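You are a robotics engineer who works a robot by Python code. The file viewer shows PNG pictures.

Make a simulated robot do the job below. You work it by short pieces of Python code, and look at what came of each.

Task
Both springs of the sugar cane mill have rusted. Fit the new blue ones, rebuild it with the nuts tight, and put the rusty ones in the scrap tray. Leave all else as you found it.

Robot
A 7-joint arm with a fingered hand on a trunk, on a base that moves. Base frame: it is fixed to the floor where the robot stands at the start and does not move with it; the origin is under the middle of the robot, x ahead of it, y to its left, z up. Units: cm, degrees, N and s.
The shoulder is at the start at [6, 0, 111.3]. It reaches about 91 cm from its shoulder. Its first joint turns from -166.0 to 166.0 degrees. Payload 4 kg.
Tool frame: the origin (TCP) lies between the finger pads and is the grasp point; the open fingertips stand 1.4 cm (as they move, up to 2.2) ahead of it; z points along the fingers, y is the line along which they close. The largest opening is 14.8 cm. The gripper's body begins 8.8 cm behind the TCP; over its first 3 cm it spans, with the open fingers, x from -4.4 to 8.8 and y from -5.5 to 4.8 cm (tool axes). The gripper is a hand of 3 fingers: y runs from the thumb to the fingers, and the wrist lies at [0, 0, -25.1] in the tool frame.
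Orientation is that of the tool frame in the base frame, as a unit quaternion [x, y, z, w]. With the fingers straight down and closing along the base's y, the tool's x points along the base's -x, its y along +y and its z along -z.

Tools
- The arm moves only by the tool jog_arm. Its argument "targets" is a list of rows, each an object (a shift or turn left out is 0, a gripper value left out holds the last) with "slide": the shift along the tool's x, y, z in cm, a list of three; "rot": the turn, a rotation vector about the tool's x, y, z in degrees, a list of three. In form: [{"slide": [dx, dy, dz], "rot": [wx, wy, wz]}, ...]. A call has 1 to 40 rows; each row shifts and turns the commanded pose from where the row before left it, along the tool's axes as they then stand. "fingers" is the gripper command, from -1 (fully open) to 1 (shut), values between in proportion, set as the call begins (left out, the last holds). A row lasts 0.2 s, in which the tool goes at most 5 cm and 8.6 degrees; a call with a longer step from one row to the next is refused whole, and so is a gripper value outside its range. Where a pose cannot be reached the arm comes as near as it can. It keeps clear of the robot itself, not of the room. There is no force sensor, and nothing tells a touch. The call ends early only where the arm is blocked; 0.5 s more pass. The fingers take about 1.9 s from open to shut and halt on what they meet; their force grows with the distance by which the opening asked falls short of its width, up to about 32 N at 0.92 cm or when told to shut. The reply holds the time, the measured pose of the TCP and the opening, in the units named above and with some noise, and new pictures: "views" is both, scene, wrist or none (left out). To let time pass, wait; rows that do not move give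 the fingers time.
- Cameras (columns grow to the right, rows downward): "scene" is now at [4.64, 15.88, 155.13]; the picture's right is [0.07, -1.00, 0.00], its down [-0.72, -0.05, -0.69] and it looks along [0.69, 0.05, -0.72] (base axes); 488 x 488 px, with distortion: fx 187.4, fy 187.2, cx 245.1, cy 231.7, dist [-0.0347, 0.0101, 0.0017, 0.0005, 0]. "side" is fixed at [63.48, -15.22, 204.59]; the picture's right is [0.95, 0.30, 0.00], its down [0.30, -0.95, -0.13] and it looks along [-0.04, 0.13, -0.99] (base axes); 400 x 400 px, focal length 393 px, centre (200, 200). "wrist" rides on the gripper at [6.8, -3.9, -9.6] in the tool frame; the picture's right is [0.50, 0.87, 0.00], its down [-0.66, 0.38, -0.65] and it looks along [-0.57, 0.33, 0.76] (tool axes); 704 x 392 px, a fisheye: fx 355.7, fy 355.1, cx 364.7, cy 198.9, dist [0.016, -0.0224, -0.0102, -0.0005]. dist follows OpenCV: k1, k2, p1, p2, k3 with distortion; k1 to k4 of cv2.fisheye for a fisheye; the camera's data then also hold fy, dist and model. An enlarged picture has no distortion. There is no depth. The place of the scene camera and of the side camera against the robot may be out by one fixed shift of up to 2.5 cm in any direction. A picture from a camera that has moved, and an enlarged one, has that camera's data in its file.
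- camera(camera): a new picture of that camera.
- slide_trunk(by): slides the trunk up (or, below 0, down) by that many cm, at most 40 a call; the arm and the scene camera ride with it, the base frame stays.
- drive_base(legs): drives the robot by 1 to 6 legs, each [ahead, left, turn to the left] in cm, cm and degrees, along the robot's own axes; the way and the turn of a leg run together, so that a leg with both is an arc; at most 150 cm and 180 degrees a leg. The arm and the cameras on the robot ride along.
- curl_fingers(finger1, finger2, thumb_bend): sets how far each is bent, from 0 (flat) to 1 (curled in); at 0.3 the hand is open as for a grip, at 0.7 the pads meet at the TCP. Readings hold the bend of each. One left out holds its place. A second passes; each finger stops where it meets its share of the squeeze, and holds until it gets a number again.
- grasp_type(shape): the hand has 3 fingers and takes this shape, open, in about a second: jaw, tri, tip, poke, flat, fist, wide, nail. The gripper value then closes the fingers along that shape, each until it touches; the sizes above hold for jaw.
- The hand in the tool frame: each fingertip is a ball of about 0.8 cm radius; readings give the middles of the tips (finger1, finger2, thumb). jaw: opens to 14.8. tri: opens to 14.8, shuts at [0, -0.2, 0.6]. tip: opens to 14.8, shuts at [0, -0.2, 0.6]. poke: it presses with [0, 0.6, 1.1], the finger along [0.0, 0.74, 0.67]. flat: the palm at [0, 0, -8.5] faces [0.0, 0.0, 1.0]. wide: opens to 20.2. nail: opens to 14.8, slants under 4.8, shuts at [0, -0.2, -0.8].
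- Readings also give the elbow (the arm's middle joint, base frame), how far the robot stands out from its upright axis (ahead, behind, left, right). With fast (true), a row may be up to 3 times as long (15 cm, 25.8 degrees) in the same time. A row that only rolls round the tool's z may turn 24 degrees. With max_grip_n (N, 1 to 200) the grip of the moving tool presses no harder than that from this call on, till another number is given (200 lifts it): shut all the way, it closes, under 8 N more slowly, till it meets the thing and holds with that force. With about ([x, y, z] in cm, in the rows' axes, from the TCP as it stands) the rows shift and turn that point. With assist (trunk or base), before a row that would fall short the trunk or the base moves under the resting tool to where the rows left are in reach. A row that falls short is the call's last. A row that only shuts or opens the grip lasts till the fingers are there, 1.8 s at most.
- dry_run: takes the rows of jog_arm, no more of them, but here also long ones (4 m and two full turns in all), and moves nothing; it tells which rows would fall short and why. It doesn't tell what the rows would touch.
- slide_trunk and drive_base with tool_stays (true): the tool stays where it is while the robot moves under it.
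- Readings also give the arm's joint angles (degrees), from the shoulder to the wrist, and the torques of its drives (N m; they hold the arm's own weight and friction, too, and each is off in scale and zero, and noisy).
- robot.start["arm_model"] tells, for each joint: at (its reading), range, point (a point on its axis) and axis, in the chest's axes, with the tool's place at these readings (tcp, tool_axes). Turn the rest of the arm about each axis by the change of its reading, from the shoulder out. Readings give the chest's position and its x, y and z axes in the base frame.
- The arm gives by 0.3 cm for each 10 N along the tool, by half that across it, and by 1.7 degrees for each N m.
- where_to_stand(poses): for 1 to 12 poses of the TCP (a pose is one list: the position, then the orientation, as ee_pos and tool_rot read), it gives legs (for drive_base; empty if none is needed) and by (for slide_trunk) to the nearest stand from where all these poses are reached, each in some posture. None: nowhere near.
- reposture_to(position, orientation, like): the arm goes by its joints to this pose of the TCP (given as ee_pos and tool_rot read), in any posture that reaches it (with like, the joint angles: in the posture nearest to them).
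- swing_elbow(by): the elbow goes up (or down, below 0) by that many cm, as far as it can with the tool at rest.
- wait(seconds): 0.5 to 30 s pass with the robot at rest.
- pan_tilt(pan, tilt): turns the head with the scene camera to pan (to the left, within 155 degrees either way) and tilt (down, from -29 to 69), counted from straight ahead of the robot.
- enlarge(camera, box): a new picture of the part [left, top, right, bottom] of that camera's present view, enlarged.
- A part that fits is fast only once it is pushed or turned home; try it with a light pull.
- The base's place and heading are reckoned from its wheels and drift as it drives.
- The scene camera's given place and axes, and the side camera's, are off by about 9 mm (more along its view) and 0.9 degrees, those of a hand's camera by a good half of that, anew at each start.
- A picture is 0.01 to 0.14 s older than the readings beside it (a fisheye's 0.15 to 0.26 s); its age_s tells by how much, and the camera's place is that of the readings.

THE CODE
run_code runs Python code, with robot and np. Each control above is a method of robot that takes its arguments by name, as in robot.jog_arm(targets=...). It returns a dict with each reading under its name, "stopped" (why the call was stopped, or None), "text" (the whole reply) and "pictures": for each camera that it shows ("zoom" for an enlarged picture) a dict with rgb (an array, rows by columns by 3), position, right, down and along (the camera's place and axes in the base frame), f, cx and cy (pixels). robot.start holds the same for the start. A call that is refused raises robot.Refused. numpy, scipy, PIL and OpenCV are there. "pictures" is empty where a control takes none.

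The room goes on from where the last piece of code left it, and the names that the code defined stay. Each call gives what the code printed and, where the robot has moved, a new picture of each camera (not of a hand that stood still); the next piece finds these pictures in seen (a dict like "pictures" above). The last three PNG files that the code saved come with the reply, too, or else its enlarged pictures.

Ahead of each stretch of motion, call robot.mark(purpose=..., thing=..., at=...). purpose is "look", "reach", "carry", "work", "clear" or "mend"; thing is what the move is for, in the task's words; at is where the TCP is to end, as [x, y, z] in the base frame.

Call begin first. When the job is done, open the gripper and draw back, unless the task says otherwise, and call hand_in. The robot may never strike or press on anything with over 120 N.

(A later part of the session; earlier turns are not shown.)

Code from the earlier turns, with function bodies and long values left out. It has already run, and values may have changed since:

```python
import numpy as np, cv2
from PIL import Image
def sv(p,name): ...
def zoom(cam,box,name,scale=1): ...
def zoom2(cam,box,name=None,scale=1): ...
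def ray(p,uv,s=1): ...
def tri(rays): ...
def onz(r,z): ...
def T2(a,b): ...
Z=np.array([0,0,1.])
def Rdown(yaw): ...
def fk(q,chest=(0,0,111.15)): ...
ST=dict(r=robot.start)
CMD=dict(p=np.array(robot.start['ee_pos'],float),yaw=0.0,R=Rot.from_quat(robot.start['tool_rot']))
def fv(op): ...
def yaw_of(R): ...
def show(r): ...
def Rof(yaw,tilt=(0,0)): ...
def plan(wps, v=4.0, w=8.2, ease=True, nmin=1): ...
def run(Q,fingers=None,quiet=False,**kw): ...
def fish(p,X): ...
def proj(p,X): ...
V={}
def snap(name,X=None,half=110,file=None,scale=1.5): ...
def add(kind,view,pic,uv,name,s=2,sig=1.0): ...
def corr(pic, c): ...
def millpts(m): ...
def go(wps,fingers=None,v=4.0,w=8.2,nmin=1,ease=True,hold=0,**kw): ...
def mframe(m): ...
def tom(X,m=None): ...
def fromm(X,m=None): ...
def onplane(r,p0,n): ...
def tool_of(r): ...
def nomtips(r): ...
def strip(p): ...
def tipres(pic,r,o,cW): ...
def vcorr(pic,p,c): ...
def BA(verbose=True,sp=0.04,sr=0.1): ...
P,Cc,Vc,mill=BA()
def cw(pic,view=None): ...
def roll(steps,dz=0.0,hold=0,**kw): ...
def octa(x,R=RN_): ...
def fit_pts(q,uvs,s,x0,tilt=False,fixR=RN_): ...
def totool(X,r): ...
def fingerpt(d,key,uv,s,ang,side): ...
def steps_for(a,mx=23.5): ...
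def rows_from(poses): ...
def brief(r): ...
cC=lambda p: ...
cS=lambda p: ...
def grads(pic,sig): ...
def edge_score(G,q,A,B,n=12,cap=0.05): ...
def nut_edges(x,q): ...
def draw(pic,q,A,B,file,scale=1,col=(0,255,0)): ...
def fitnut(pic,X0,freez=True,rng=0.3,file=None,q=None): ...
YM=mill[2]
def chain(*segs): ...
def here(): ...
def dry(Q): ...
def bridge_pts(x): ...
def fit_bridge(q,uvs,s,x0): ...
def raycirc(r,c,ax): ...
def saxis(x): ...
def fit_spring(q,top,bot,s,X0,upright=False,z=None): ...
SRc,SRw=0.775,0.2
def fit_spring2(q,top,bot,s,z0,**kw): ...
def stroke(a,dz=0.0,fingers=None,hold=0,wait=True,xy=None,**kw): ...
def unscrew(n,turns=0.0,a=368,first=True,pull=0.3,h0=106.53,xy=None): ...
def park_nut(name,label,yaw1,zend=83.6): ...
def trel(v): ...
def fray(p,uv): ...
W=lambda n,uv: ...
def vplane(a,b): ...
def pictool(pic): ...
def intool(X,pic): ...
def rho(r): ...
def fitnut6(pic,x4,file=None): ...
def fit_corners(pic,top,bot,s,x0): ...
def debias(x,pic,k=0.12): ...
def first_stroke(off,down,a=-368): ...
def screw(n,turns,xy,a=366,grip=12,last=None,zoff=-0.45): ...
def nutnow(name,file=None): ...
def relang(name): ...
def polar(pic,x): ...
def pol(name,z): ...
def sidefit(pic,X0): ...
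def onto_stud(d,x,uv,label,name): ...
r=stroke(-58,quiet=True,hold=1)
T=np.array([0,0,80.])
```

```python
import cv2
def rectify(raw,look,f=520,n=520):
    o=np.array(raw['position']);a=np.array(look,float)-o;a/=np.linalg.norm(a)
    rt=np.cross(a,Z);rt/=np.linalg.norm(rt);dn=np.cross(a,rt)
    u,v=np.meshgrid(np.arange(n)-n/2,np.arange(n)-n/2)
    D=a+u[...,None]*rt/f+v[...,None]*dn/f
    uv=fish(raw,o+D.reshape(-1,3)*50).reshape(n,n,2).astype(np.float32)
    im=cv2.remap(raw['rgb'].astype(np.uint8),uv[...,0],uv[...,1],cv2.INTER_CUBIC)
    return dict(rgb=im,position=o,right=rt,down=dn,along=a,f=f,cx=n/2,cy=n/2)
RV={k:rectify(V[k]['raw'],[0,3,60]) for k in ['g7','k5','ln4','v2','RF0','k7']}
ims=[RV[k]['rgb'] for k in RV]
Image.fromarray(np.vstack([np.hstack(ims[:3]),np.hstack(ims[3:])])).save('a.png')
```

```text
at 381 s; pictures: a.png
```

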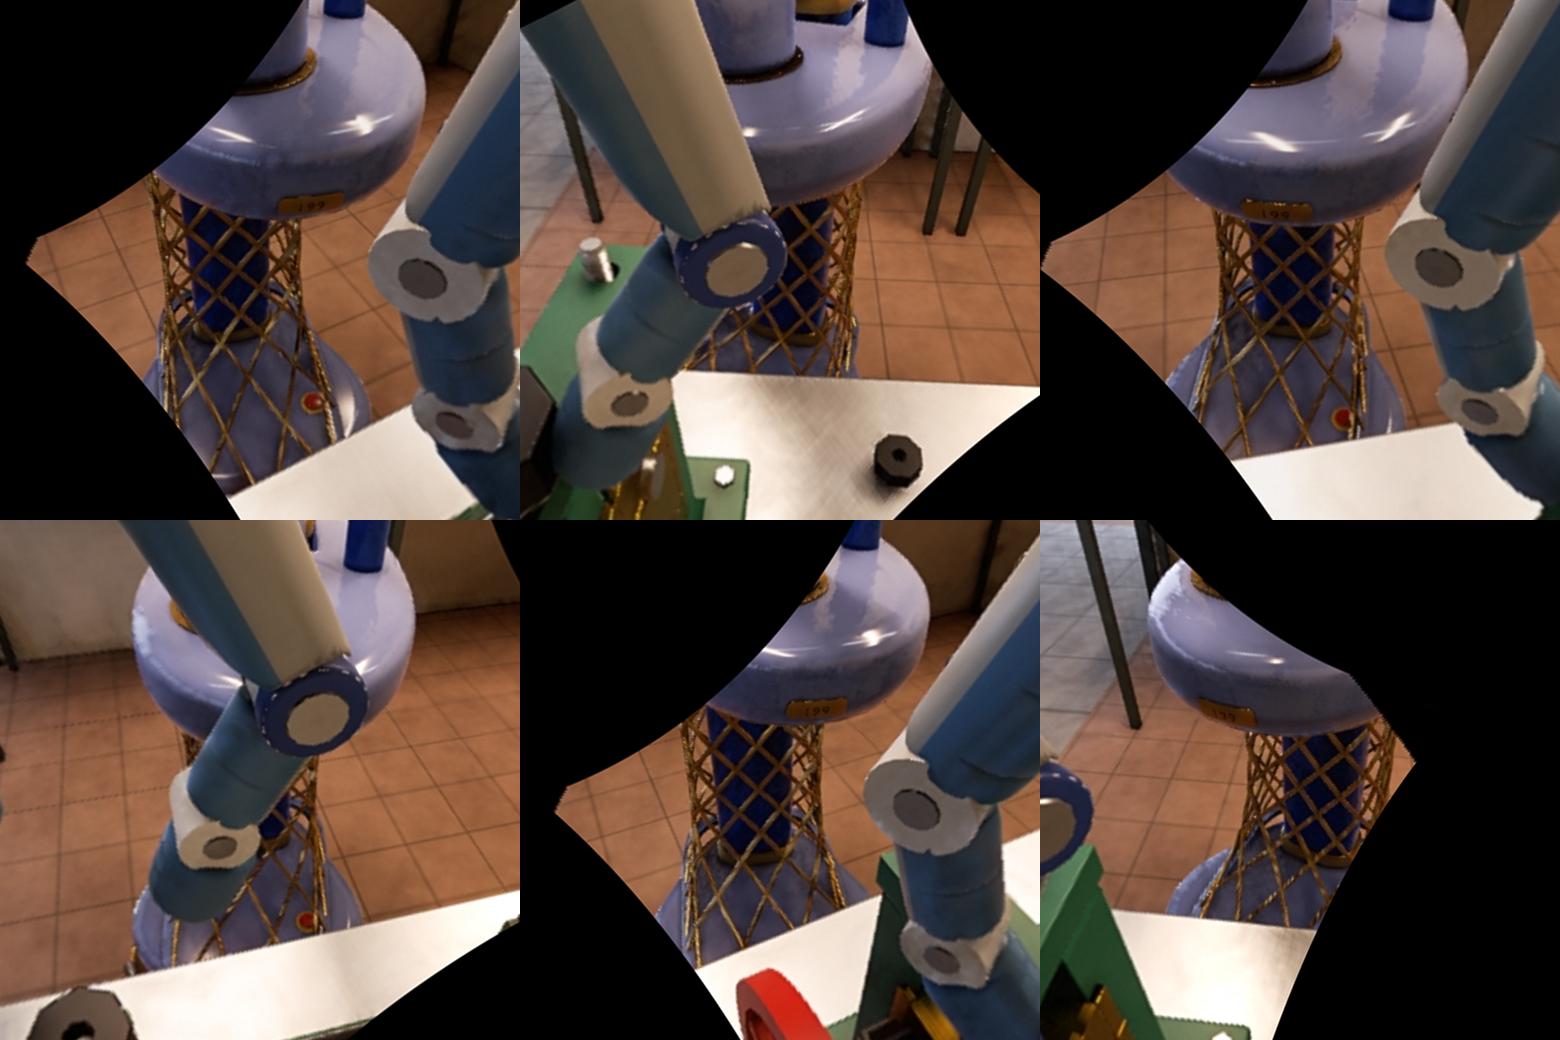

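```python
RV2={k:rectify(V[k]['raw'],[0,5,60],f=1200,n=520) for k in ['g7','ln4','k7']}
Image.fromarray(np.hstack([RV2[k]['rgb'] for k in RV2])).save('a.png')
```

```text
at 381 s; pictures: a.png
```

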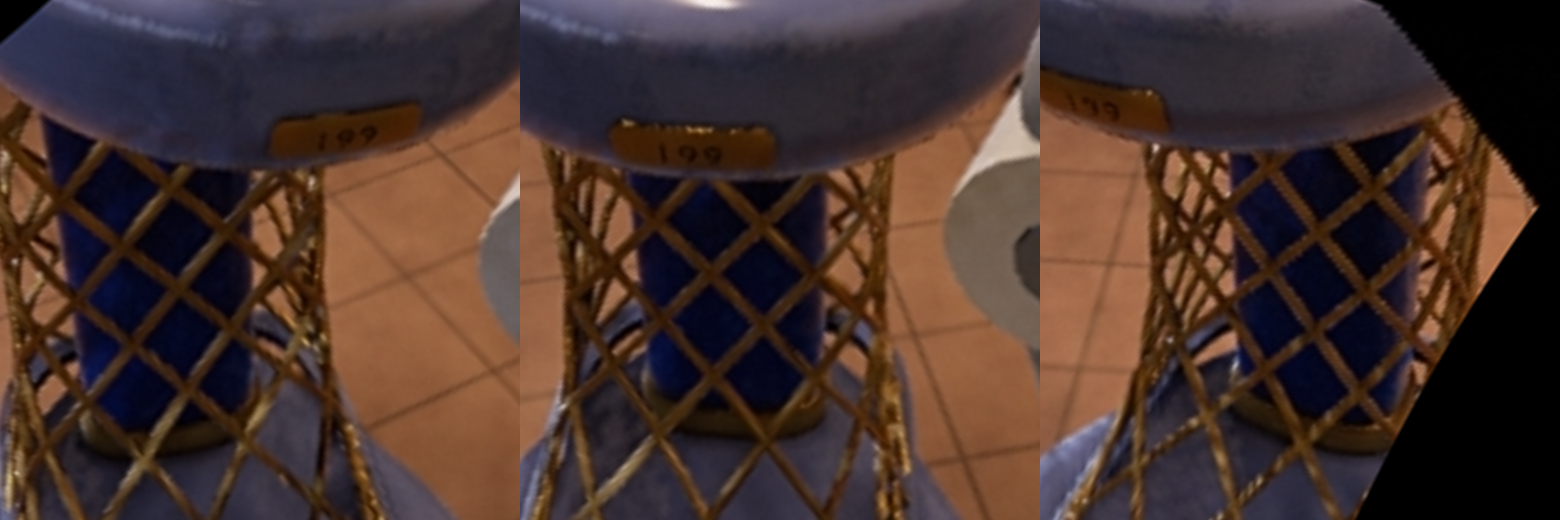

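```python
def gold(im):
    im=im.astype(float);return np.clip(im[...,0]-im[...,2],-30,40)
keys=['g7','ln4','k7','RF0','m5','k9']
Gs={k:gold(V[k]['raw']['rgb']).astype(np.float32) for k in keys}
ref=RV2['ln4']
for (u0,v0) in [(195,230),(195,290),(195,350)]:
    res=[]
    u,v=np.meshgrid(np.arange(u0-55,u0+56,3),np.arange(v0-45,v0+46,3))
    D=ref['along']+(u[...,None]-260)*ref['right']/1200+(v[...,None]-260)*ref['down']/1200
    D0=ref['along']+(u0-260)*ref['right']/1200+(v0-260)*ref['down']/1200
    for x in np.arange(-12,20,.5):
        best=(-9,0)
        for sl in (0,-.15,-.3,-.45):
            X0=ref['position']+D0*(x-ref['position'][0])/D0[0];n=np.array([1,0,-sl])
            t=((X0-ref['position'])@n)/(D@n);X=ref['position']+D*t[...,None]
            P_=[]
            for k in keys[:3]:
                uv=fish(V[k]['raw'],X.reshape(-1,3)).astype(np.float32)
                a=cv2.remap(Gs[k],uv[:,0][None],uv[:,1][None],cv2.INTER_LINEAR).ravel();a=(a-a.mean())/(a.std()+1e-6);P_.append(a)
            sc=(np.mean(P_[0]*P_[1])+np.mean(P_[2]*P_[1]))/2
            best=max(best,(sc,sl))
        res.append((round(best[0],2),x,best[1],np.round(X0,1)))
    res.sort(key=lambda t:-t[0]);print(res[:5])
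```

```text
[(np.float32(0.43), np.float64(-5.0), 0, array([-5. , -0.1, 57.7])), (np.float32(0.43), np.float64(-4.5), 0, array([-4.5,  0. , 58.2])), (np.float32(0.42), np.float64(-5.5), 0, array([-5.5, -0.1, 57.2])), (np.float32(0.42), np.float64(-4.0), 0, array([-4. ,  0.1, 58.6])), (np.float32(0.41), np.float64(-6.0), 0, array([-6. , -0.2, 56.7]))]
[(np.float32(0.47), np.float64(-4.5), 0, array([-4.5, -0.2, 52.1])), (np.float32(0.47), np.float64(-4.0), 0, array([-4. , -0.1, 52.6])), (np.float32(0.46), np.float64(-5.0), 0, array([-5. , -0.3, 51.5])), (np.float32(0.46), np.float64(-3.5), 0, array([-3.5, -0. , 53.1])), (np.float32(0.45), np.float64(-5.5), 0, array([-5.5, -0.4, 51. ]))]
[(np.float32(0.5), np.float64(-4.0), -0.3, array([-4. , -0.4, 45.9])), (np.float32(0.5), np.float64(-3.5), -0.3, array([-3.5, -0.3, 46.5])), (np.float32(0.49), np.float64(-4.5), -0.3, array([-4.5, -0.5, 45.3])), (np.float32(0.49), np.float64(-3.0), -0.3, array([-3. , -0.2, 47.1])), (np.float32(0.47), np.float64(-5.0), -0.3, array([-5. , -0.5, 44.8]))]
at 381 s; pictures: none, as the robot has not moved
```

```python
for nm,uvs in dict(TR=[(418,105),(252,130),(125,97)],BR=[(420,138),(255,165),(128,128)]).items():
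    print(nm,tri([ray(RV2[k],u) for k,u in zip(['g7','ln4','k7'],uvs)]))
print(tri([ray(RV2['g7'],(274,125)),ray(RV2['ln4'],(95,124))]),tri([ray(RV2['g7'],(272,156)),ray(RV2['ln4'],(95,158))]))
# lower silhouette ray in ln4
for k,uv in (('ln4',(190,173)),('g7',(260,168)),('k7',(200,150))):
    o,d=ray(RV2[k],uv);print(k,[np.round(o+d*(x-o[0])/d[0],1) for x in (23,21,19,17)])
RV3={k:rectify(V[k]['raw'],[10,6,88],f=600,n=600) for k in ['ln5','v2','g2','ln6']}
ims=[RV3[k]['rgb'] for k in RV3]
Image.fromarray(np.vstack([np.hstack(ims[:2]),np.hstack(ims[2:])])).save('a.png')
```

```text
TR (array([21.5 ,  6.82, 88.03]), array([0.15, 0.32, 0.2 ]))
BR (array([21.78,  6.95, 86.61]), array([0.17, 0.32, 0.26]))
(array([22.32,  0.78, 88.51]), array([0.03, 0.03])) (array([22.51,  0.68, 87.09]), array([0.06, 0.06]))
ln4 [array([23. ,  4.3, 86.9]), array([21. ,  4. , 85.2]), array([19. ,  3.7, 83.5]), array([17. ,  3.4, 81.8])]
g7 [array([23. ,  0.1, 87. ]), array([21. ,  0.5, 85.4]), array([19. ,  0.9, 83.8]), array([17. ,  1.4, 82.1])]
k7 [array([23. , 10.9, 87.6]), array([21. , 10. , 85.9]), array([19. ,  9.1, 84.2]), array([17. ,  8.3, 82.6])]
at 381 s; pictures: a.png
```

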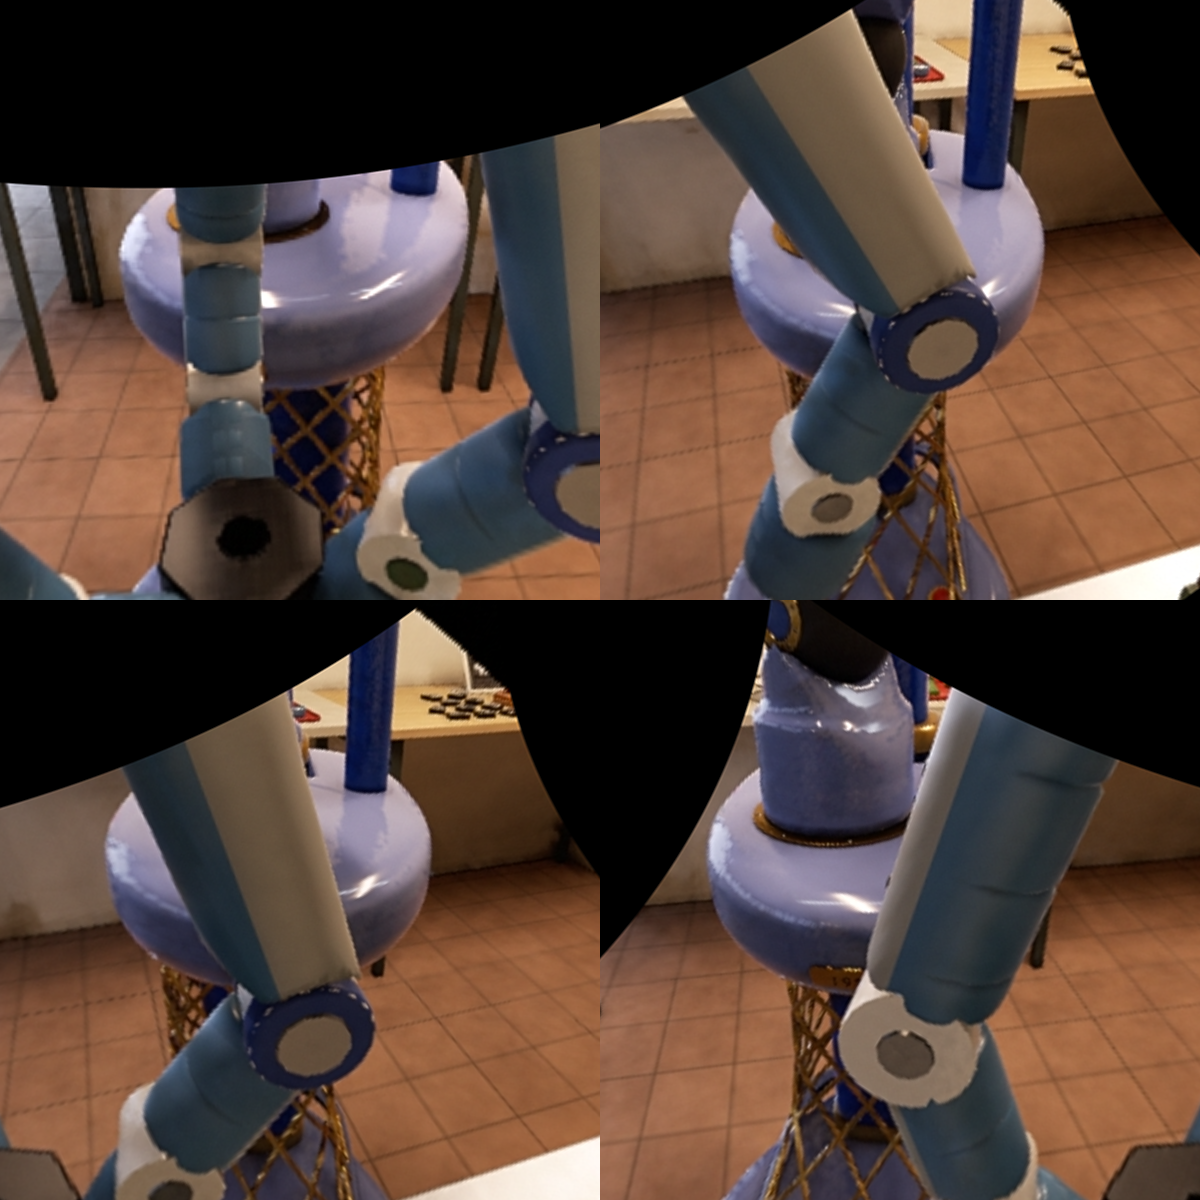

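```python
p0=CMD['p'].copy();y0=CMD['yaw']
Q=np.vstack([here(),chain(([(p0+Z*3.2,y0),((54.5,11,111),-190),((58.5,0,111),-90)],dict(v=3.5,w=20)))])
print(np.round(Q[:,:4],1))
print(robot.dry_run(targets=rows_from([(k[:3],Rof(k[3],k[4:6])) for k in Q]))['text'])
```

```text
[[  52.1   16.   106.4 -246. ]
 [  52.1   16.   108.2 -246. ]
 [  52.5   15.2  110.3 -236.9]
 [  53.3   13.6  110.8 -218.9]
 [  54.    12.   111.  -200.9]
 [  54.8   10.3  111.  -182.9]
 [  55.5    8.5  111.  -164.8]
 [  56.3    6.6  111.  -146.8]
 [  57.     4.6  111.  -128.8]
 [  57.7    2.5  111.  -110.7]
 [  58.2    0.9  111.   -97.2]
 [  58.5    0.   111.   -90. ]]
every row is in reach
fingertips at the last pose, as now bent (base frame): [[59.0, 2.2, 110.5], [59.5, -1.4, 110.6], [56.7, 0.0, 110.5]]
at 381 s; pictures: scene, wrist, side
```

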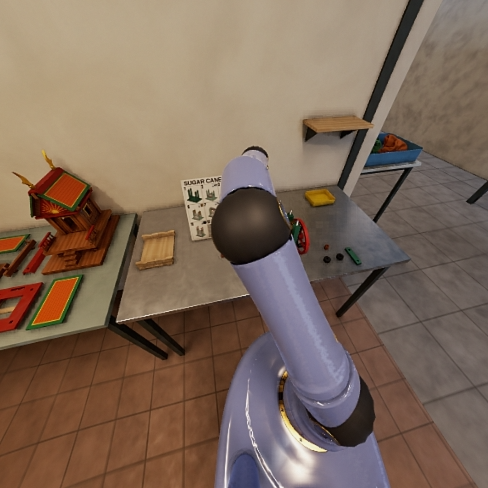

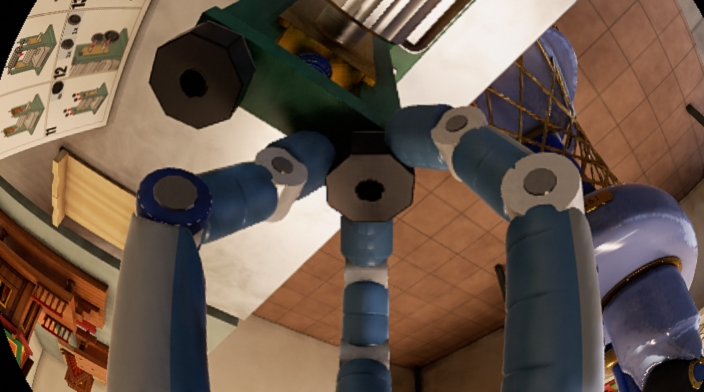

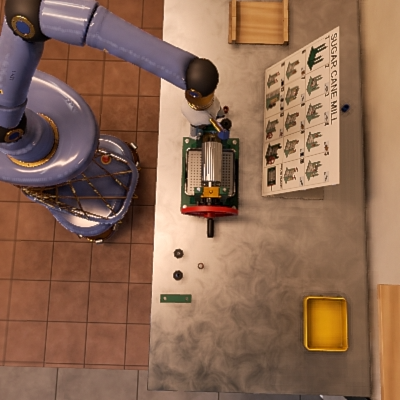

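```python
robot.mark(purpose='clear',thing='left near nut',at=[58.5,0,111])
r=run(np.vstack([here(),Q]),fingers=fv(4.6),fast=True)
robot.mark(purpose='reach',thing='far blue spring',at=[58.5,0,115.1])
r=robot.slide_trunk(by=4.1);ST['r']=r;print(r['text'])
CMD['p']=CMD['p']+Z*4.1
```

```text
t 385.0 pos [ 58.66  -0.09 111.08] cmd [ 58.5   0.  111. ] yaw -90.0/-90.0 z [-0.32  0.32] op 4.65 stop None
   q [-15.1, 32.4, -25.2, 70.0, 13.6, 80.7, -8.8] tq [-0.54, -16.78, -1.9, -5.08, 0.03, -0.09, -0.04] chest z 111.28
time_s: 386.1
ee_pos: [58.6, -0.06, 115.12]
tool_rot: [0.709, 0.705, 0.0, -0.002]
opening: 4.65
shape: jaw
bend: [0.58, 0.58, 0.57]
fingertips: [[2.68, 1.47, 0.63], [-2.69, 1.4, 0.58], [0.04, -3.05, 0.64]]
joint angles: [-15.6, 32.3, -25.8, 70.3, 13.8, 80.6, -8.7]
joint torques: [-0.07, -17.0, -1.76, -5.6, 0.09, 0.09, 0.0]
elbow: [26.41, 4.01, 142.19]
trunk travel left (down, up): [-58.9, 0.1]
robot x, y, heading: [-0.12, 0.29, 0.2]
stands out: [63.5, 28.5, 33.4, 26.1]
chest position: [0.05, 0.01, 115.44]
chest axes: [[1.0, 0.0, -0.0002], [0.0, 1.0, -0.0001], [0.0002, 0.0001, 1.0]]
head pan, tilt: [4.2, 46.0]
at 386 s; pictures: scene, wrist, side
```

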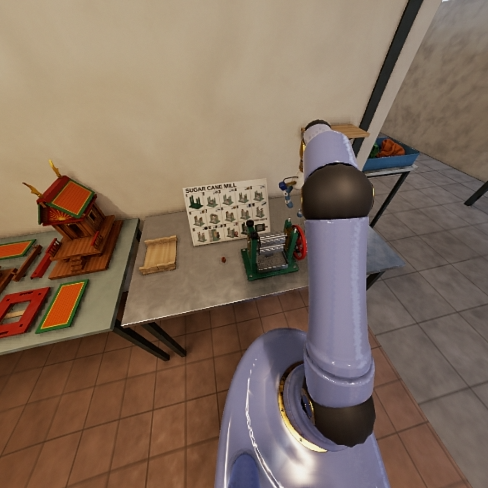

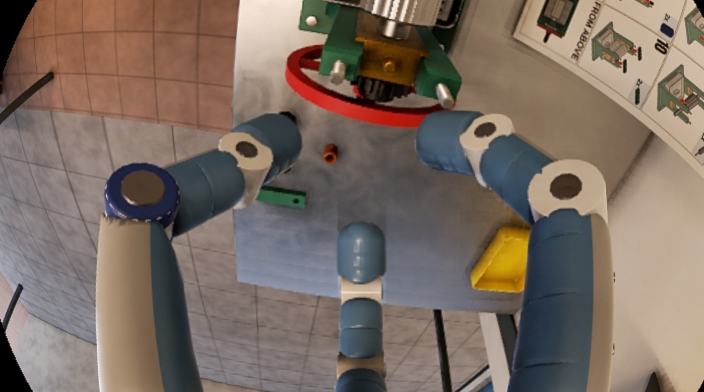

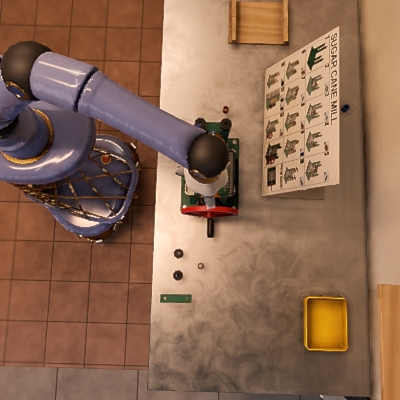

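```python
SA=dict(side=seen['side'],scene=seen['scene'],wrist=seen['wrist'],mill=np.array(mill).copy())
SA['sidez']=zoom2('side',[130,90,290,250]);SA['sidez2']=zoom2('side',[130,200,290,360])
tgt=fromm([38,23,115.1])
robot.mark(purpose='reach',thing='far blue spring',at=[float(v) for v in tgt])
r=robot.drive_base(legs=[[13.6,17.5,16.3]]);ST['r']=r;print(r['text'])
```

```text
time_s: 388.0
ee_pos: [67.31, 35.38, 115.05]
tool_rot: [0.604, 0.797, -0.002, 0.001]
opening: 4.65
shape: jaw
bend: [0.58, 0.58, 0.57]
fingertips: [[2.68, 1.47, 0.63], [-2.69, 1.4, 0.58], [0.04, -3.05, 0.64]]
joint angles: [-15.7, 32.3, -25.9, 70.3, 13.5, 80.4, -8.6]
joint torques: [-0.03, -16.39, -1.59, -5.29, 0.04, 0.09, -0.07]
elbow: [35.21, 30.83, 142.09]
trunk travel left (down, up): [-58.9, 0.1]
robot x, y, heading: [10.66, 19.08, 15.9]
stands out: [63.5, 33.9, 33.4, 27.7]
chest position: [10.92, 19.36, 115.4]
chest axes: [[0.9611, 0.2761, -0.0004], [-0.2761, 0.9611, -0.0005], [0.0003, 0.0006, 1.0]]
head pan, tilt: [4.2, 46.1]
at 388 s; pictures: scene, wrist, side, 474_zoom.png, 475_zoom.png
```

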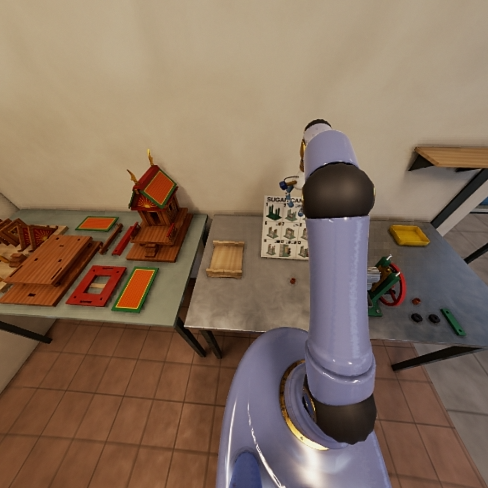

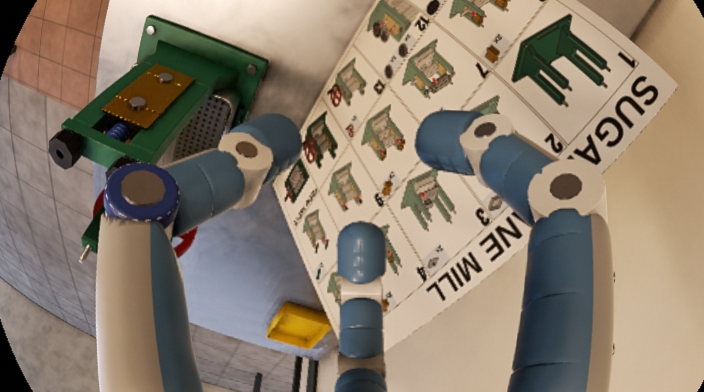

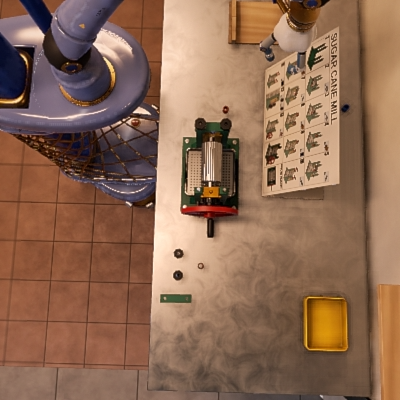

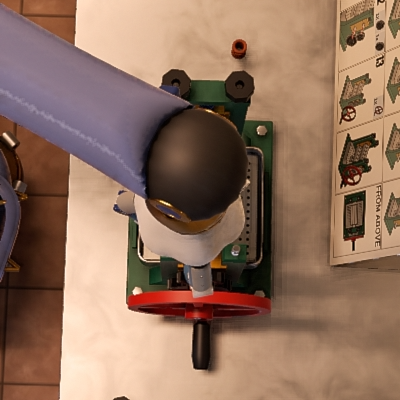

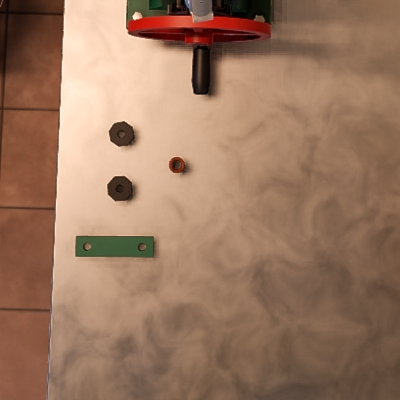

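```python
raw=seen['wrist']
print('LN nut',fish(raw,fromm([-3.32,8.36,106.53])[None]),'seen (62,152)')
print('RN stud',fish(raw,fromm([-3.32,-8.58,105.72])[None]),'seen (83,257)')
q=cS(seen['side'])
for uv in [(151,75),(145,100),(130,117),(100,129),(60,134),(0,130),(100,28),(50,15)]:
    print(uv,np.round(tom(onz(ray(q,uv),93.5)),1))
z1=zoom2('side',[0,20,240,260],'a.png',2)
z2=zoom2('scene',[160,180,440,460],'b.png',1.5)
```

```text
LN nut [[ 59.94 149.79]] seen (62,152)
RN stud [[ 79.1 257.6]] seen (83,257)
(151, 75) [-18.6  27.6  93.5]
(145, 100) [-20.1  19.8  93.5]
(130, 117) [-24.3  14.4  93.5]
(100, 129) [-32.9  10.5  93.5]
(60, 134) [-44.5   8.7  93.5]
(0, 130) [-62.3   9.4  93.5]
(100, 28) [-34.9  42.4  93.5]
(50, 15) [-50.5  46.3  93.5]
at 388 s; pictures: a.png, b.png
```

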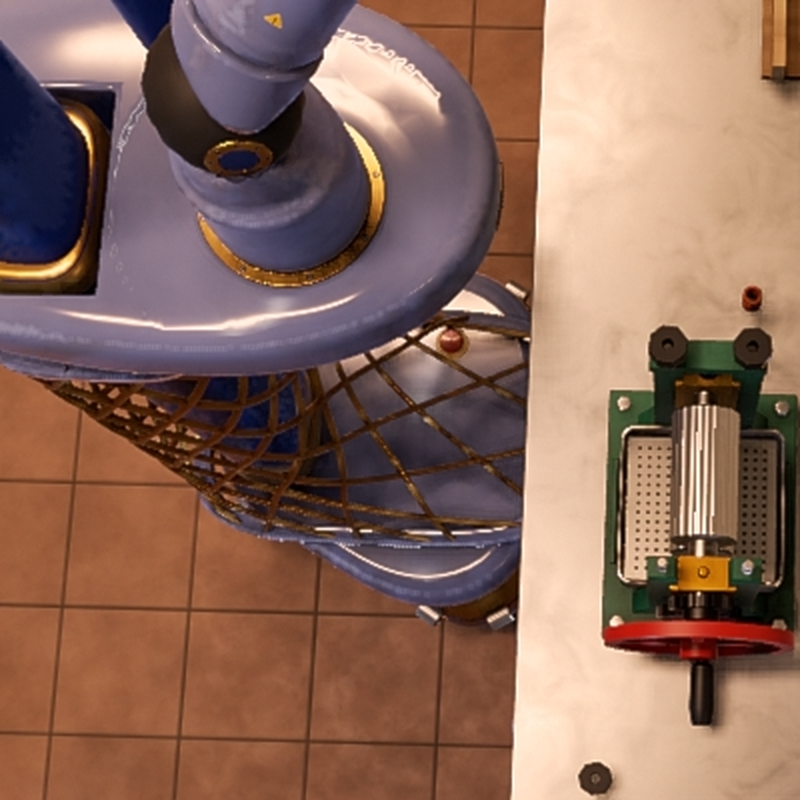

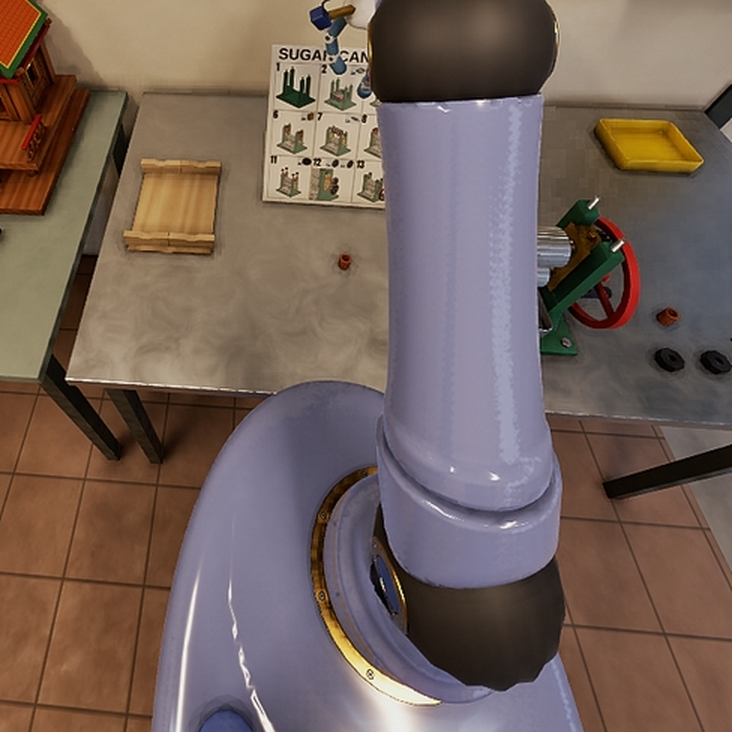

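```python
r=robot.drive_base(legs=[[21.3,1.6,0]]);ST['r']=r;print(r['text'])
print(tom(r['ee_pos']),tom(r['chest position']))
```

```text
time_s: 390.4
ee_pos: [87.05, 43.05, 115.04]
tool_rot: [0.602, 0.798, -0.001, 0.0]
opening: 4.65
shape: jaw
bend: [0.58, 0.58, 0.57]
fingertips: [[2.68, 1.47, 0.63], [-2.69, 1.4, 0.58], [0.04, -3.05, 0.64]]
joint angles: [-15.7, 32.3, -25.9, 70.3, 13.5, 80.4, -8.6]
joint torques: [-0.02, -16.24, -1.62, -5.5, 0.14, 0.07, -0.08]
elbow: [54.65, 38.35, 142.29]
trunk travel left (down, up): [-58.9, 0.1]
robot x, y, heading: [30.94, 26.67, 16.2]
stands out: [63.5, 34.3, 33.3, 26.1]
chest position: [30.56, 26.8, 115.33]
chest axes: [[0.9602, 0.2794, -0.0004], [-0.2794, 0.9602, 0.0], [0.0004, 0.0001, 1.0]]
head pan, tilt: [4.2, 46.1]
[ 37.74  24.53 115.04] [-21.04  24.83 115.33]
at 390 s; pictures: scene, wrist, side
```

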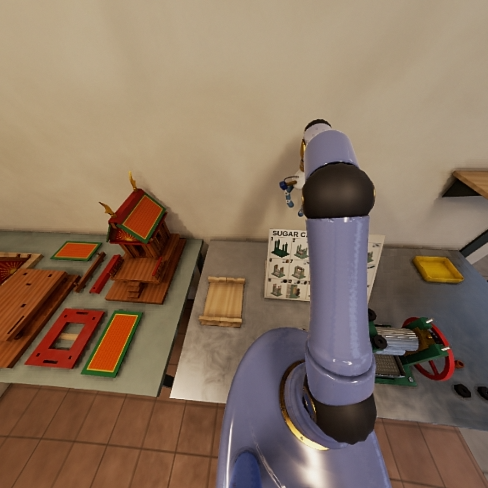

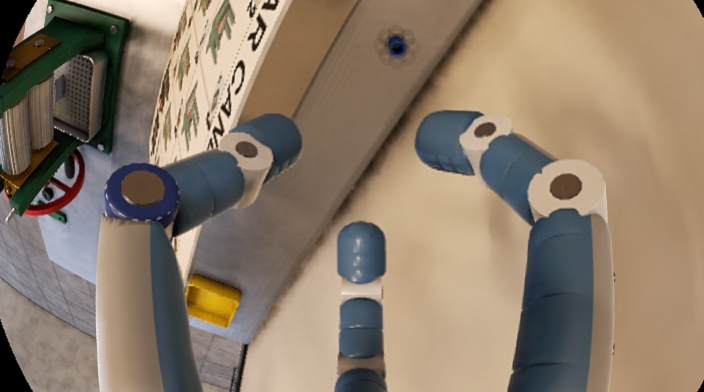

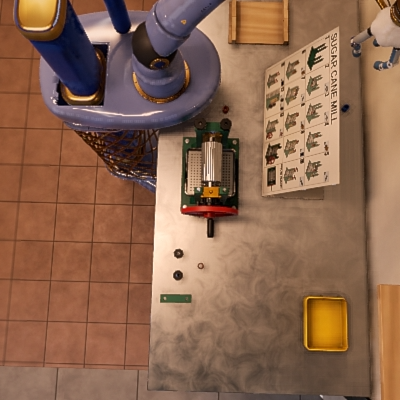

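```python
rr=robot.camera(camera='wrist');print(rr.keys());print(rr['text'][:600])
raw=rr['pictures']['wrist']
zB=zoom2('wrist',[337,0,457,120],'a.png',1.0)
zB2=zoom2('wrist',[180,0,520,300],'b.png',1.4)
print(zB['rgb'].shape,zB2['rgb'].shape,zB['position'],zB2['position'])
```

```text
dict_keys(['stopped', 'text', 'taken', 'pictures'])
taken
(704, 704, 3) (704, 704, 3) [ 81.27  48.47 124.67] [ 81.27  48.47 124.67]
at 390 s; pictures: a.png, b.png
```

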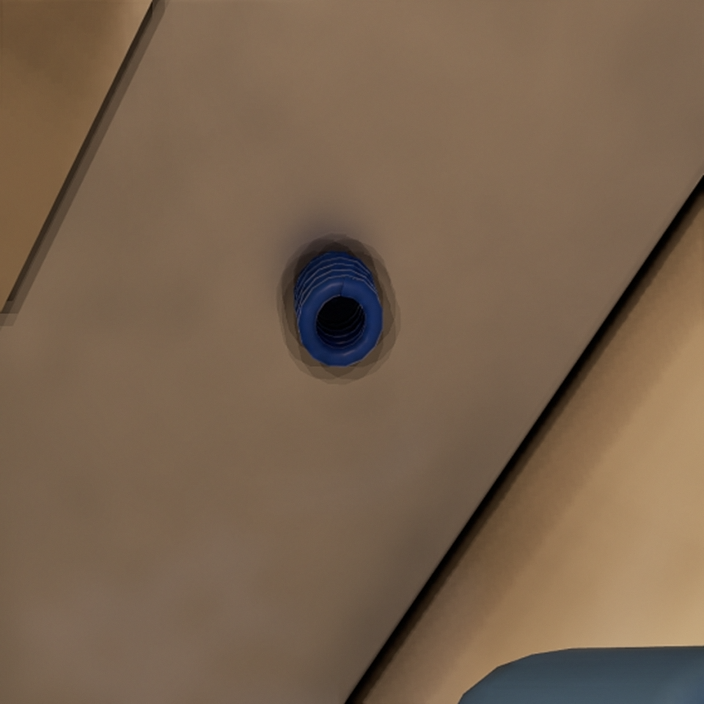

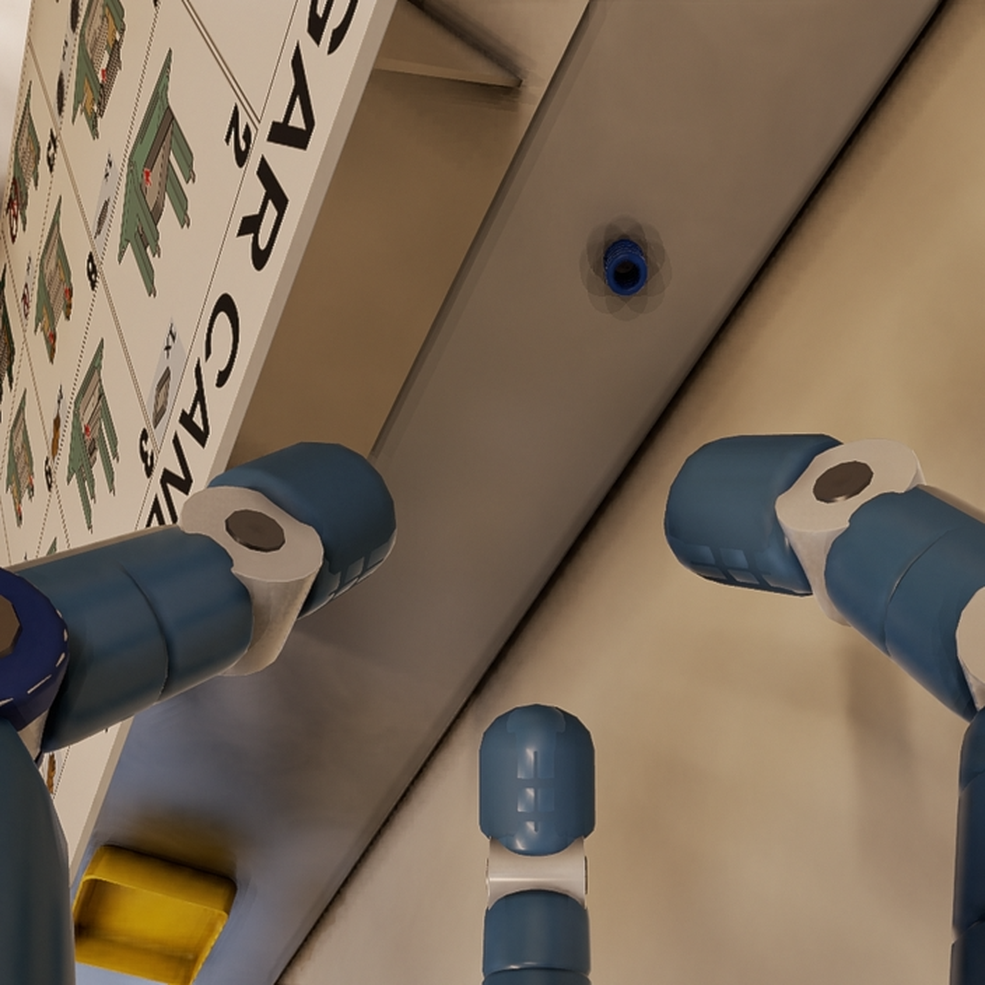

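```python
qa=cw(zB);qb=cw(zB2)
Sfar=onz(ray(qa,(341,323)),84.25);print('spring',Sfar,tom(Sfar))
for nm,q_,uvs,s,z in (('table back',qa,[(704,176),(345,704)],1,81.9),('table back',qb,[(940,0),(275,985)],1.4,81.9),('card top back',qb,[(400,0),(215,485),(75,870)],1.4,108.3),('foot',qb,[(590,0),(372,455)],1.4,82.3),('gusset',qb,[(522,84)],1.4,82.3)):
    print(nm,[np.round(tom(onz(ray(q_,u,s),z)),1) for u in uvs])
pt,Rt=pictool(zB);print('tool',pt,tom(pt),yaw_of(Rt))
z3=zoom2('side',[320,0,400,130],'a.png',1.5)
z4=zoom2('scene',[265,140,335,225],'b.png',1.5)
```

```text
spring [92.37 42.95 84.25] [42.82 22.94 84.25]
table back [array([48.8, 29.1, 81.9]), array([48.9, 14. , 81.9])]
table back [array([48.6, 37.4, 81.9]), array([ 49.3, -53.3,  81.9])]
card top back [array([ 32.3,  29.7, 108.3]), array([ 32. ,  19.9, 108.3]), array([ 31.7,   3.3, 108.3])]
foot [array([36.3, 30.6, 82.3]), array([36. ,  7.6, 82.3])]
gusset [array([35.2, 26.8, 82.3])]
tool [ 86.89  42.93 115.05] [ 37.55  24.46 115.05] -74.03943981159807
at 390 s; pictures: a.png, b.png
```

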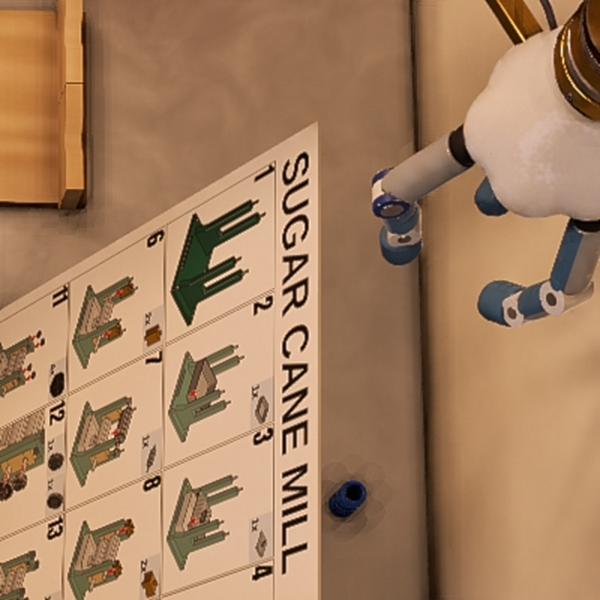

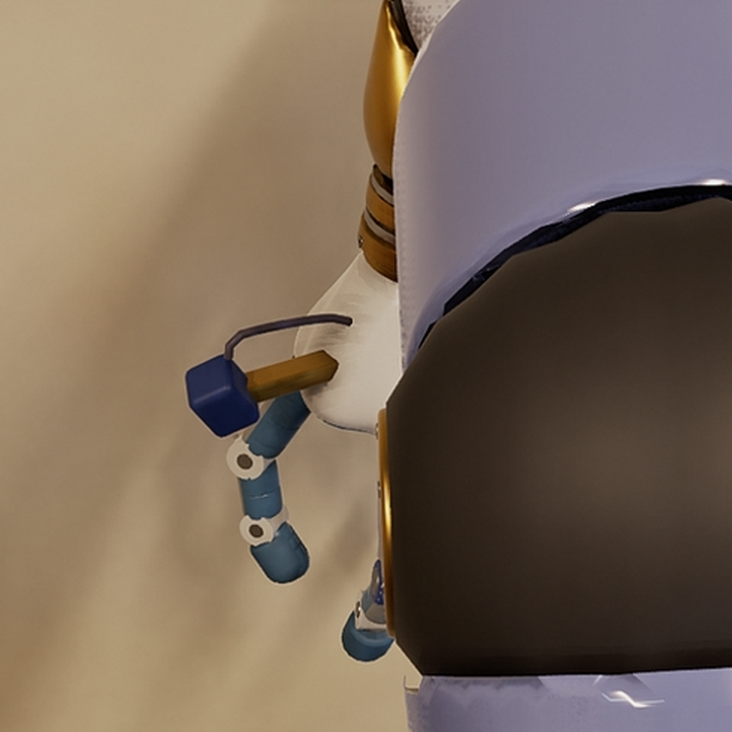

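```python
CMD.update(p=np.array([86.86,43.03,115.1]),yaw=-74.0,tilt=np.zeros(2),R=Rof(-74.0))
V['B0']=dict(raw=raw,z=zB,z2=zB2,r=ST['r'],cmd=dict(CMD))
YB=YM-90
Q=plan([(fromm([41.6,23.3,111]),YB),(fromm([42.5,22.95,103]),YB),(fromm([42.7,22.95,92]),YB)],v=3.6)
print(np.round([tom(k[:3]) for k in Q],1))
if dry(Q):
    robot.mark(purpose='reach',thing='far blue spring',at=[float(v) for v in fromm([43.67,22.94,84.0])])
    r=run(Q);print(r['elbow'],tom(r['elbow']))
    r=robot.curl_fingers(finger1=0.66,finger2=0.66,thumb_bend=0.57);ST['r']=r;print(r['fingertips']);show(r)
    d=snap('B1',Sfar[None],half=70,file='a.png')
```

```text
[[ 39.   24.1 114.1]
 [ 41.2  23.4 111.9]
 [ 42.   23.1 108.8]
 [ 42.4  23.  105.5]
 [ 42.5  22.9 102.3]
 [ 42.6  22.9  99. ]
 [ 42.7  22.9  95.8]
 [ 42.7  22.9  93.3]
 [ 42.7  22.9  92. ]]
9 every row is in reach
t 392.8 pos [92.44 42.92 91.89] cmd [92.26 42.93 92.  ] yaw -73.6/-73.7 z [ 0.02 -0.16] op 4.65 stop None
   q [-9.2, 55.1, -19.4, 71.2, 18.9, 56.8, -13.0] tq [-0.4, -20.57, -1.92, -4.48, 0.1, -0.02, -0.05] chest z 115.34
[63.45, 40.24, 131.94] [ 14.3   28.47 131.94]
[[1.35, 0.78, 0.58], [-1.37, 0.84, 0.55], [0.06, -3.38, 0.65]]
t 393.6 pos [92.45 42.93 91.92] cmd [92.26 42.93 92.  ] yaw -73.6/-73.7 z [ 0.02 -0.16] op 2.92 stop None
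   q [-9.2, 55.1, -19.4, 71.2, 18.9, 56.8, -13.0] tq [-0.12, -20.08, -1.93, -4.68, 0.1, 0.04, -0.07] chest z 115.34
at 394 s; pictures: scene, wrist, side, a.png
```

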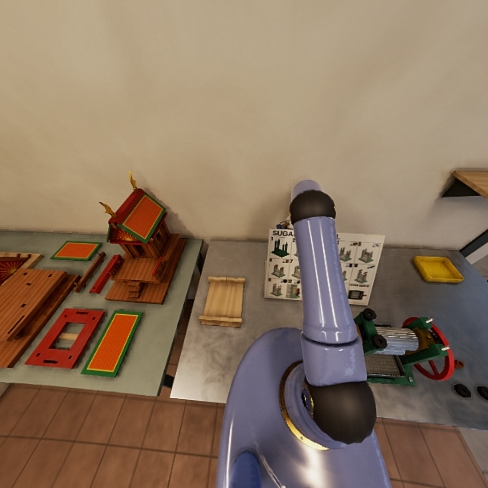

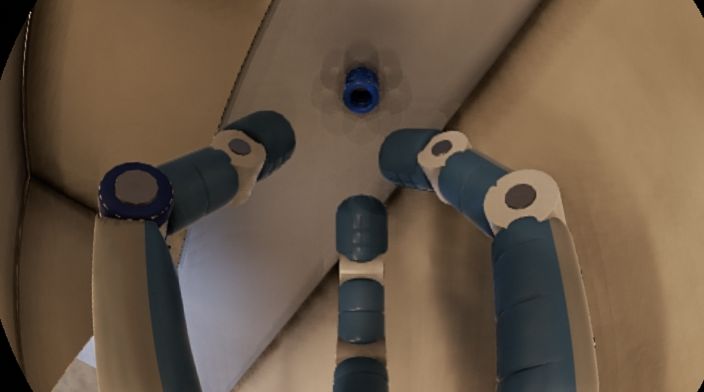

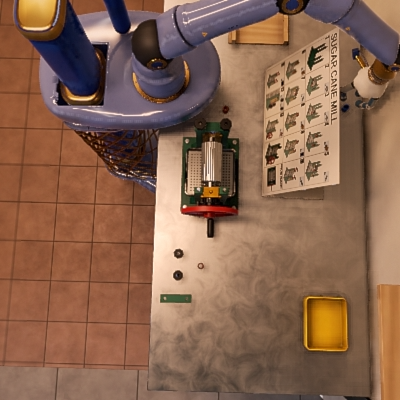

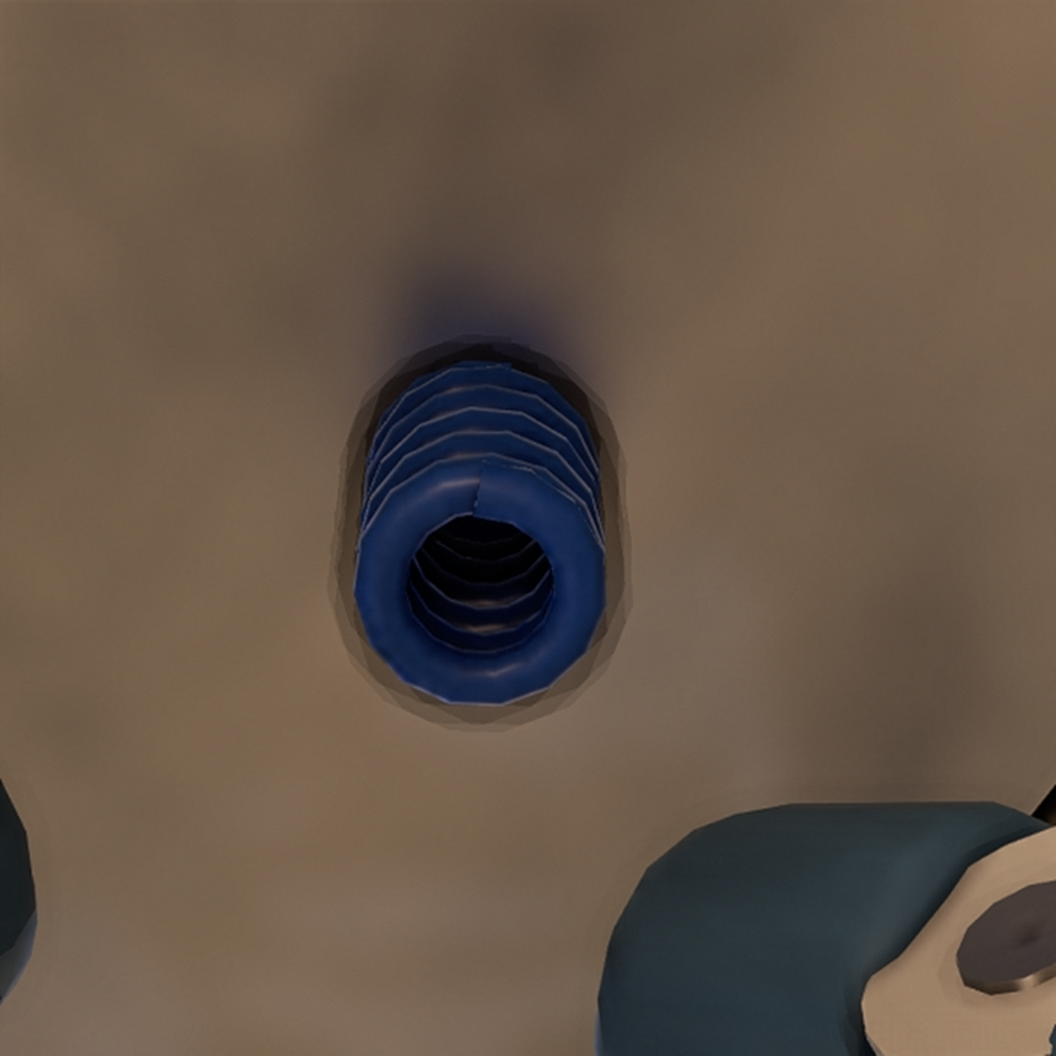

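```python
print(SRw)
q1=cw(d['z'])
c1=onz(ray(q1,(480,583),1.5),84.15);print('spring',c1,tom(c1),'in tool',intool(c1,d['z']))
print(tri([ray(q1,(480,583),1.5),ray(qa,(341,323))]))
# wall by texture sweep between B0 and B1
from scipy.ndimage import gaussian_filter
def gry(raw):
    g=raw['rgb'].astype(float).mean(2);return (gaussian_filter(g,1.5)/gaussian_filter(g,14)).astype(np.float32)
g0=gry(V['B0']['raw']);g1=gry(V['B1']['raw'])
Image.fromarray(np.clip(np.vstack([g0,g1])*1500-1372,0,255).astype(np.uint8)).save('b.png')
# forearm margin for the final pose
el=tom(r['elbow']);wr=tom(np.array(r['ee_pos'])+Z*25.1);print('elbow',el,'wrist',wr)
sh=tom(np.array(r['chest position'])+6*np.array(r['chest axes'][0]));print('shoulder',sh)
def elbow_for(w,sw):
    a=np.linalg.norm(el-sh);b=np.linalg.norm(wr-el);u=w-sh;L=np.linalg.norm(u);u/=L
    x=(a*a-b*b+L*L)/2/L;h=np.sqrt(a*a-x*x);up=Z-u*u[2];up/=np.linalg.norm(up);lf=np.cross(up,u)
    return sh+u*x+h*(np.cos(sw)*up+np.sin(sw)*lf)
for sw in (0,20,30,45):
    w=np.array([43.7,22.9,109.1]);E=elbow_for(w,np.radians(sw));u=(E-w)[[0,2]];u/=np.linalg.norm(u)
    c=np.array([32.3,108.7])-w[[0,2]];print(sw,np.round(E,1),'axis to card top %.1f'%abs(u[0]*c[1]-u[1]*c[0]),np.round(elbow_for(wr,np.radians(sw)),1))
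```

```text
0.2
spring [92.2  42.8  84.15] [42.6  22.84 84.15] in tool [ 0.13 -0.07  7.81]
(array([92.14, 42.99, 84.7 ]), array([0.11, 0.11]))
elbow [ 14.3   28.47 131.94] wrist [ 42.88  22.9  117.02]
shoulder [-15.11  24.83 115.34]
0 [ 16.6  23.8 127.4] axis to card top 6.7 [ 14.1  23.9 132.6]
20 [ 16.7  29.1 126.5] axis to card top 6.5 [ 14.3  29.5 131.6]
30 [ 16.6  31.5 125.4] axis to card top 6.2 [ 14.5  32.1 130.4]
45 [ 16.5  34.7 123. ] axis to card top 5.5 [ 14.7  35.4 127.8]
at 394 s; pictures: b.png
```

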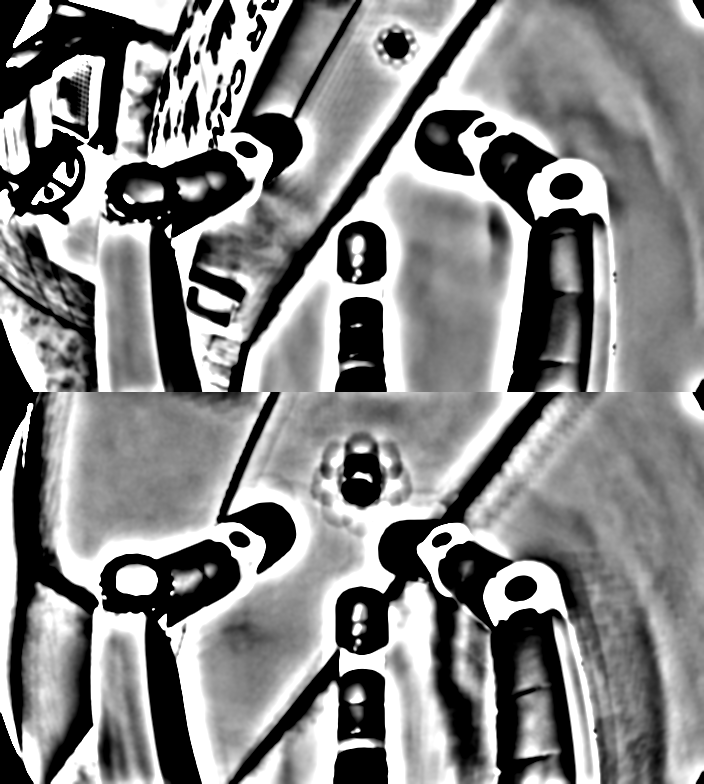

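```python
dl=CMD['R'].apply([0.13,0.88,0]);p=(CMD['p']+dl)*[1,1,0]
Q=np.array([np.r_[p-dl*.3+Z*90.6,YB,0,0]]+[np.r_[p+Z*z,YB,0,0] for z in (88.3,86.4,85.1,84.4,84.05,84.05,84.05)])
r=run(Q)
d=snap('B2');d['z']=zoom2('wrist',[245,30,475,260],'a.png',1.5)
```

```text
t 395.3 pos [93.18 43.26 83.98] cmd [93.07 43.3  84.05] yaw -73.6/-73.7 z [ 0.02 -0.16] op 2.91 stop None
   q [-8.6, 65.0, -19.0, 66.9, 22.1, 51.5, -14.1] tq [-0.21, -21.67, -2.18, -4.13, 0.09, -0.03, -0.06] chest z 115.55
at 395 s; pictures: scene, wrist, side, a.png
```

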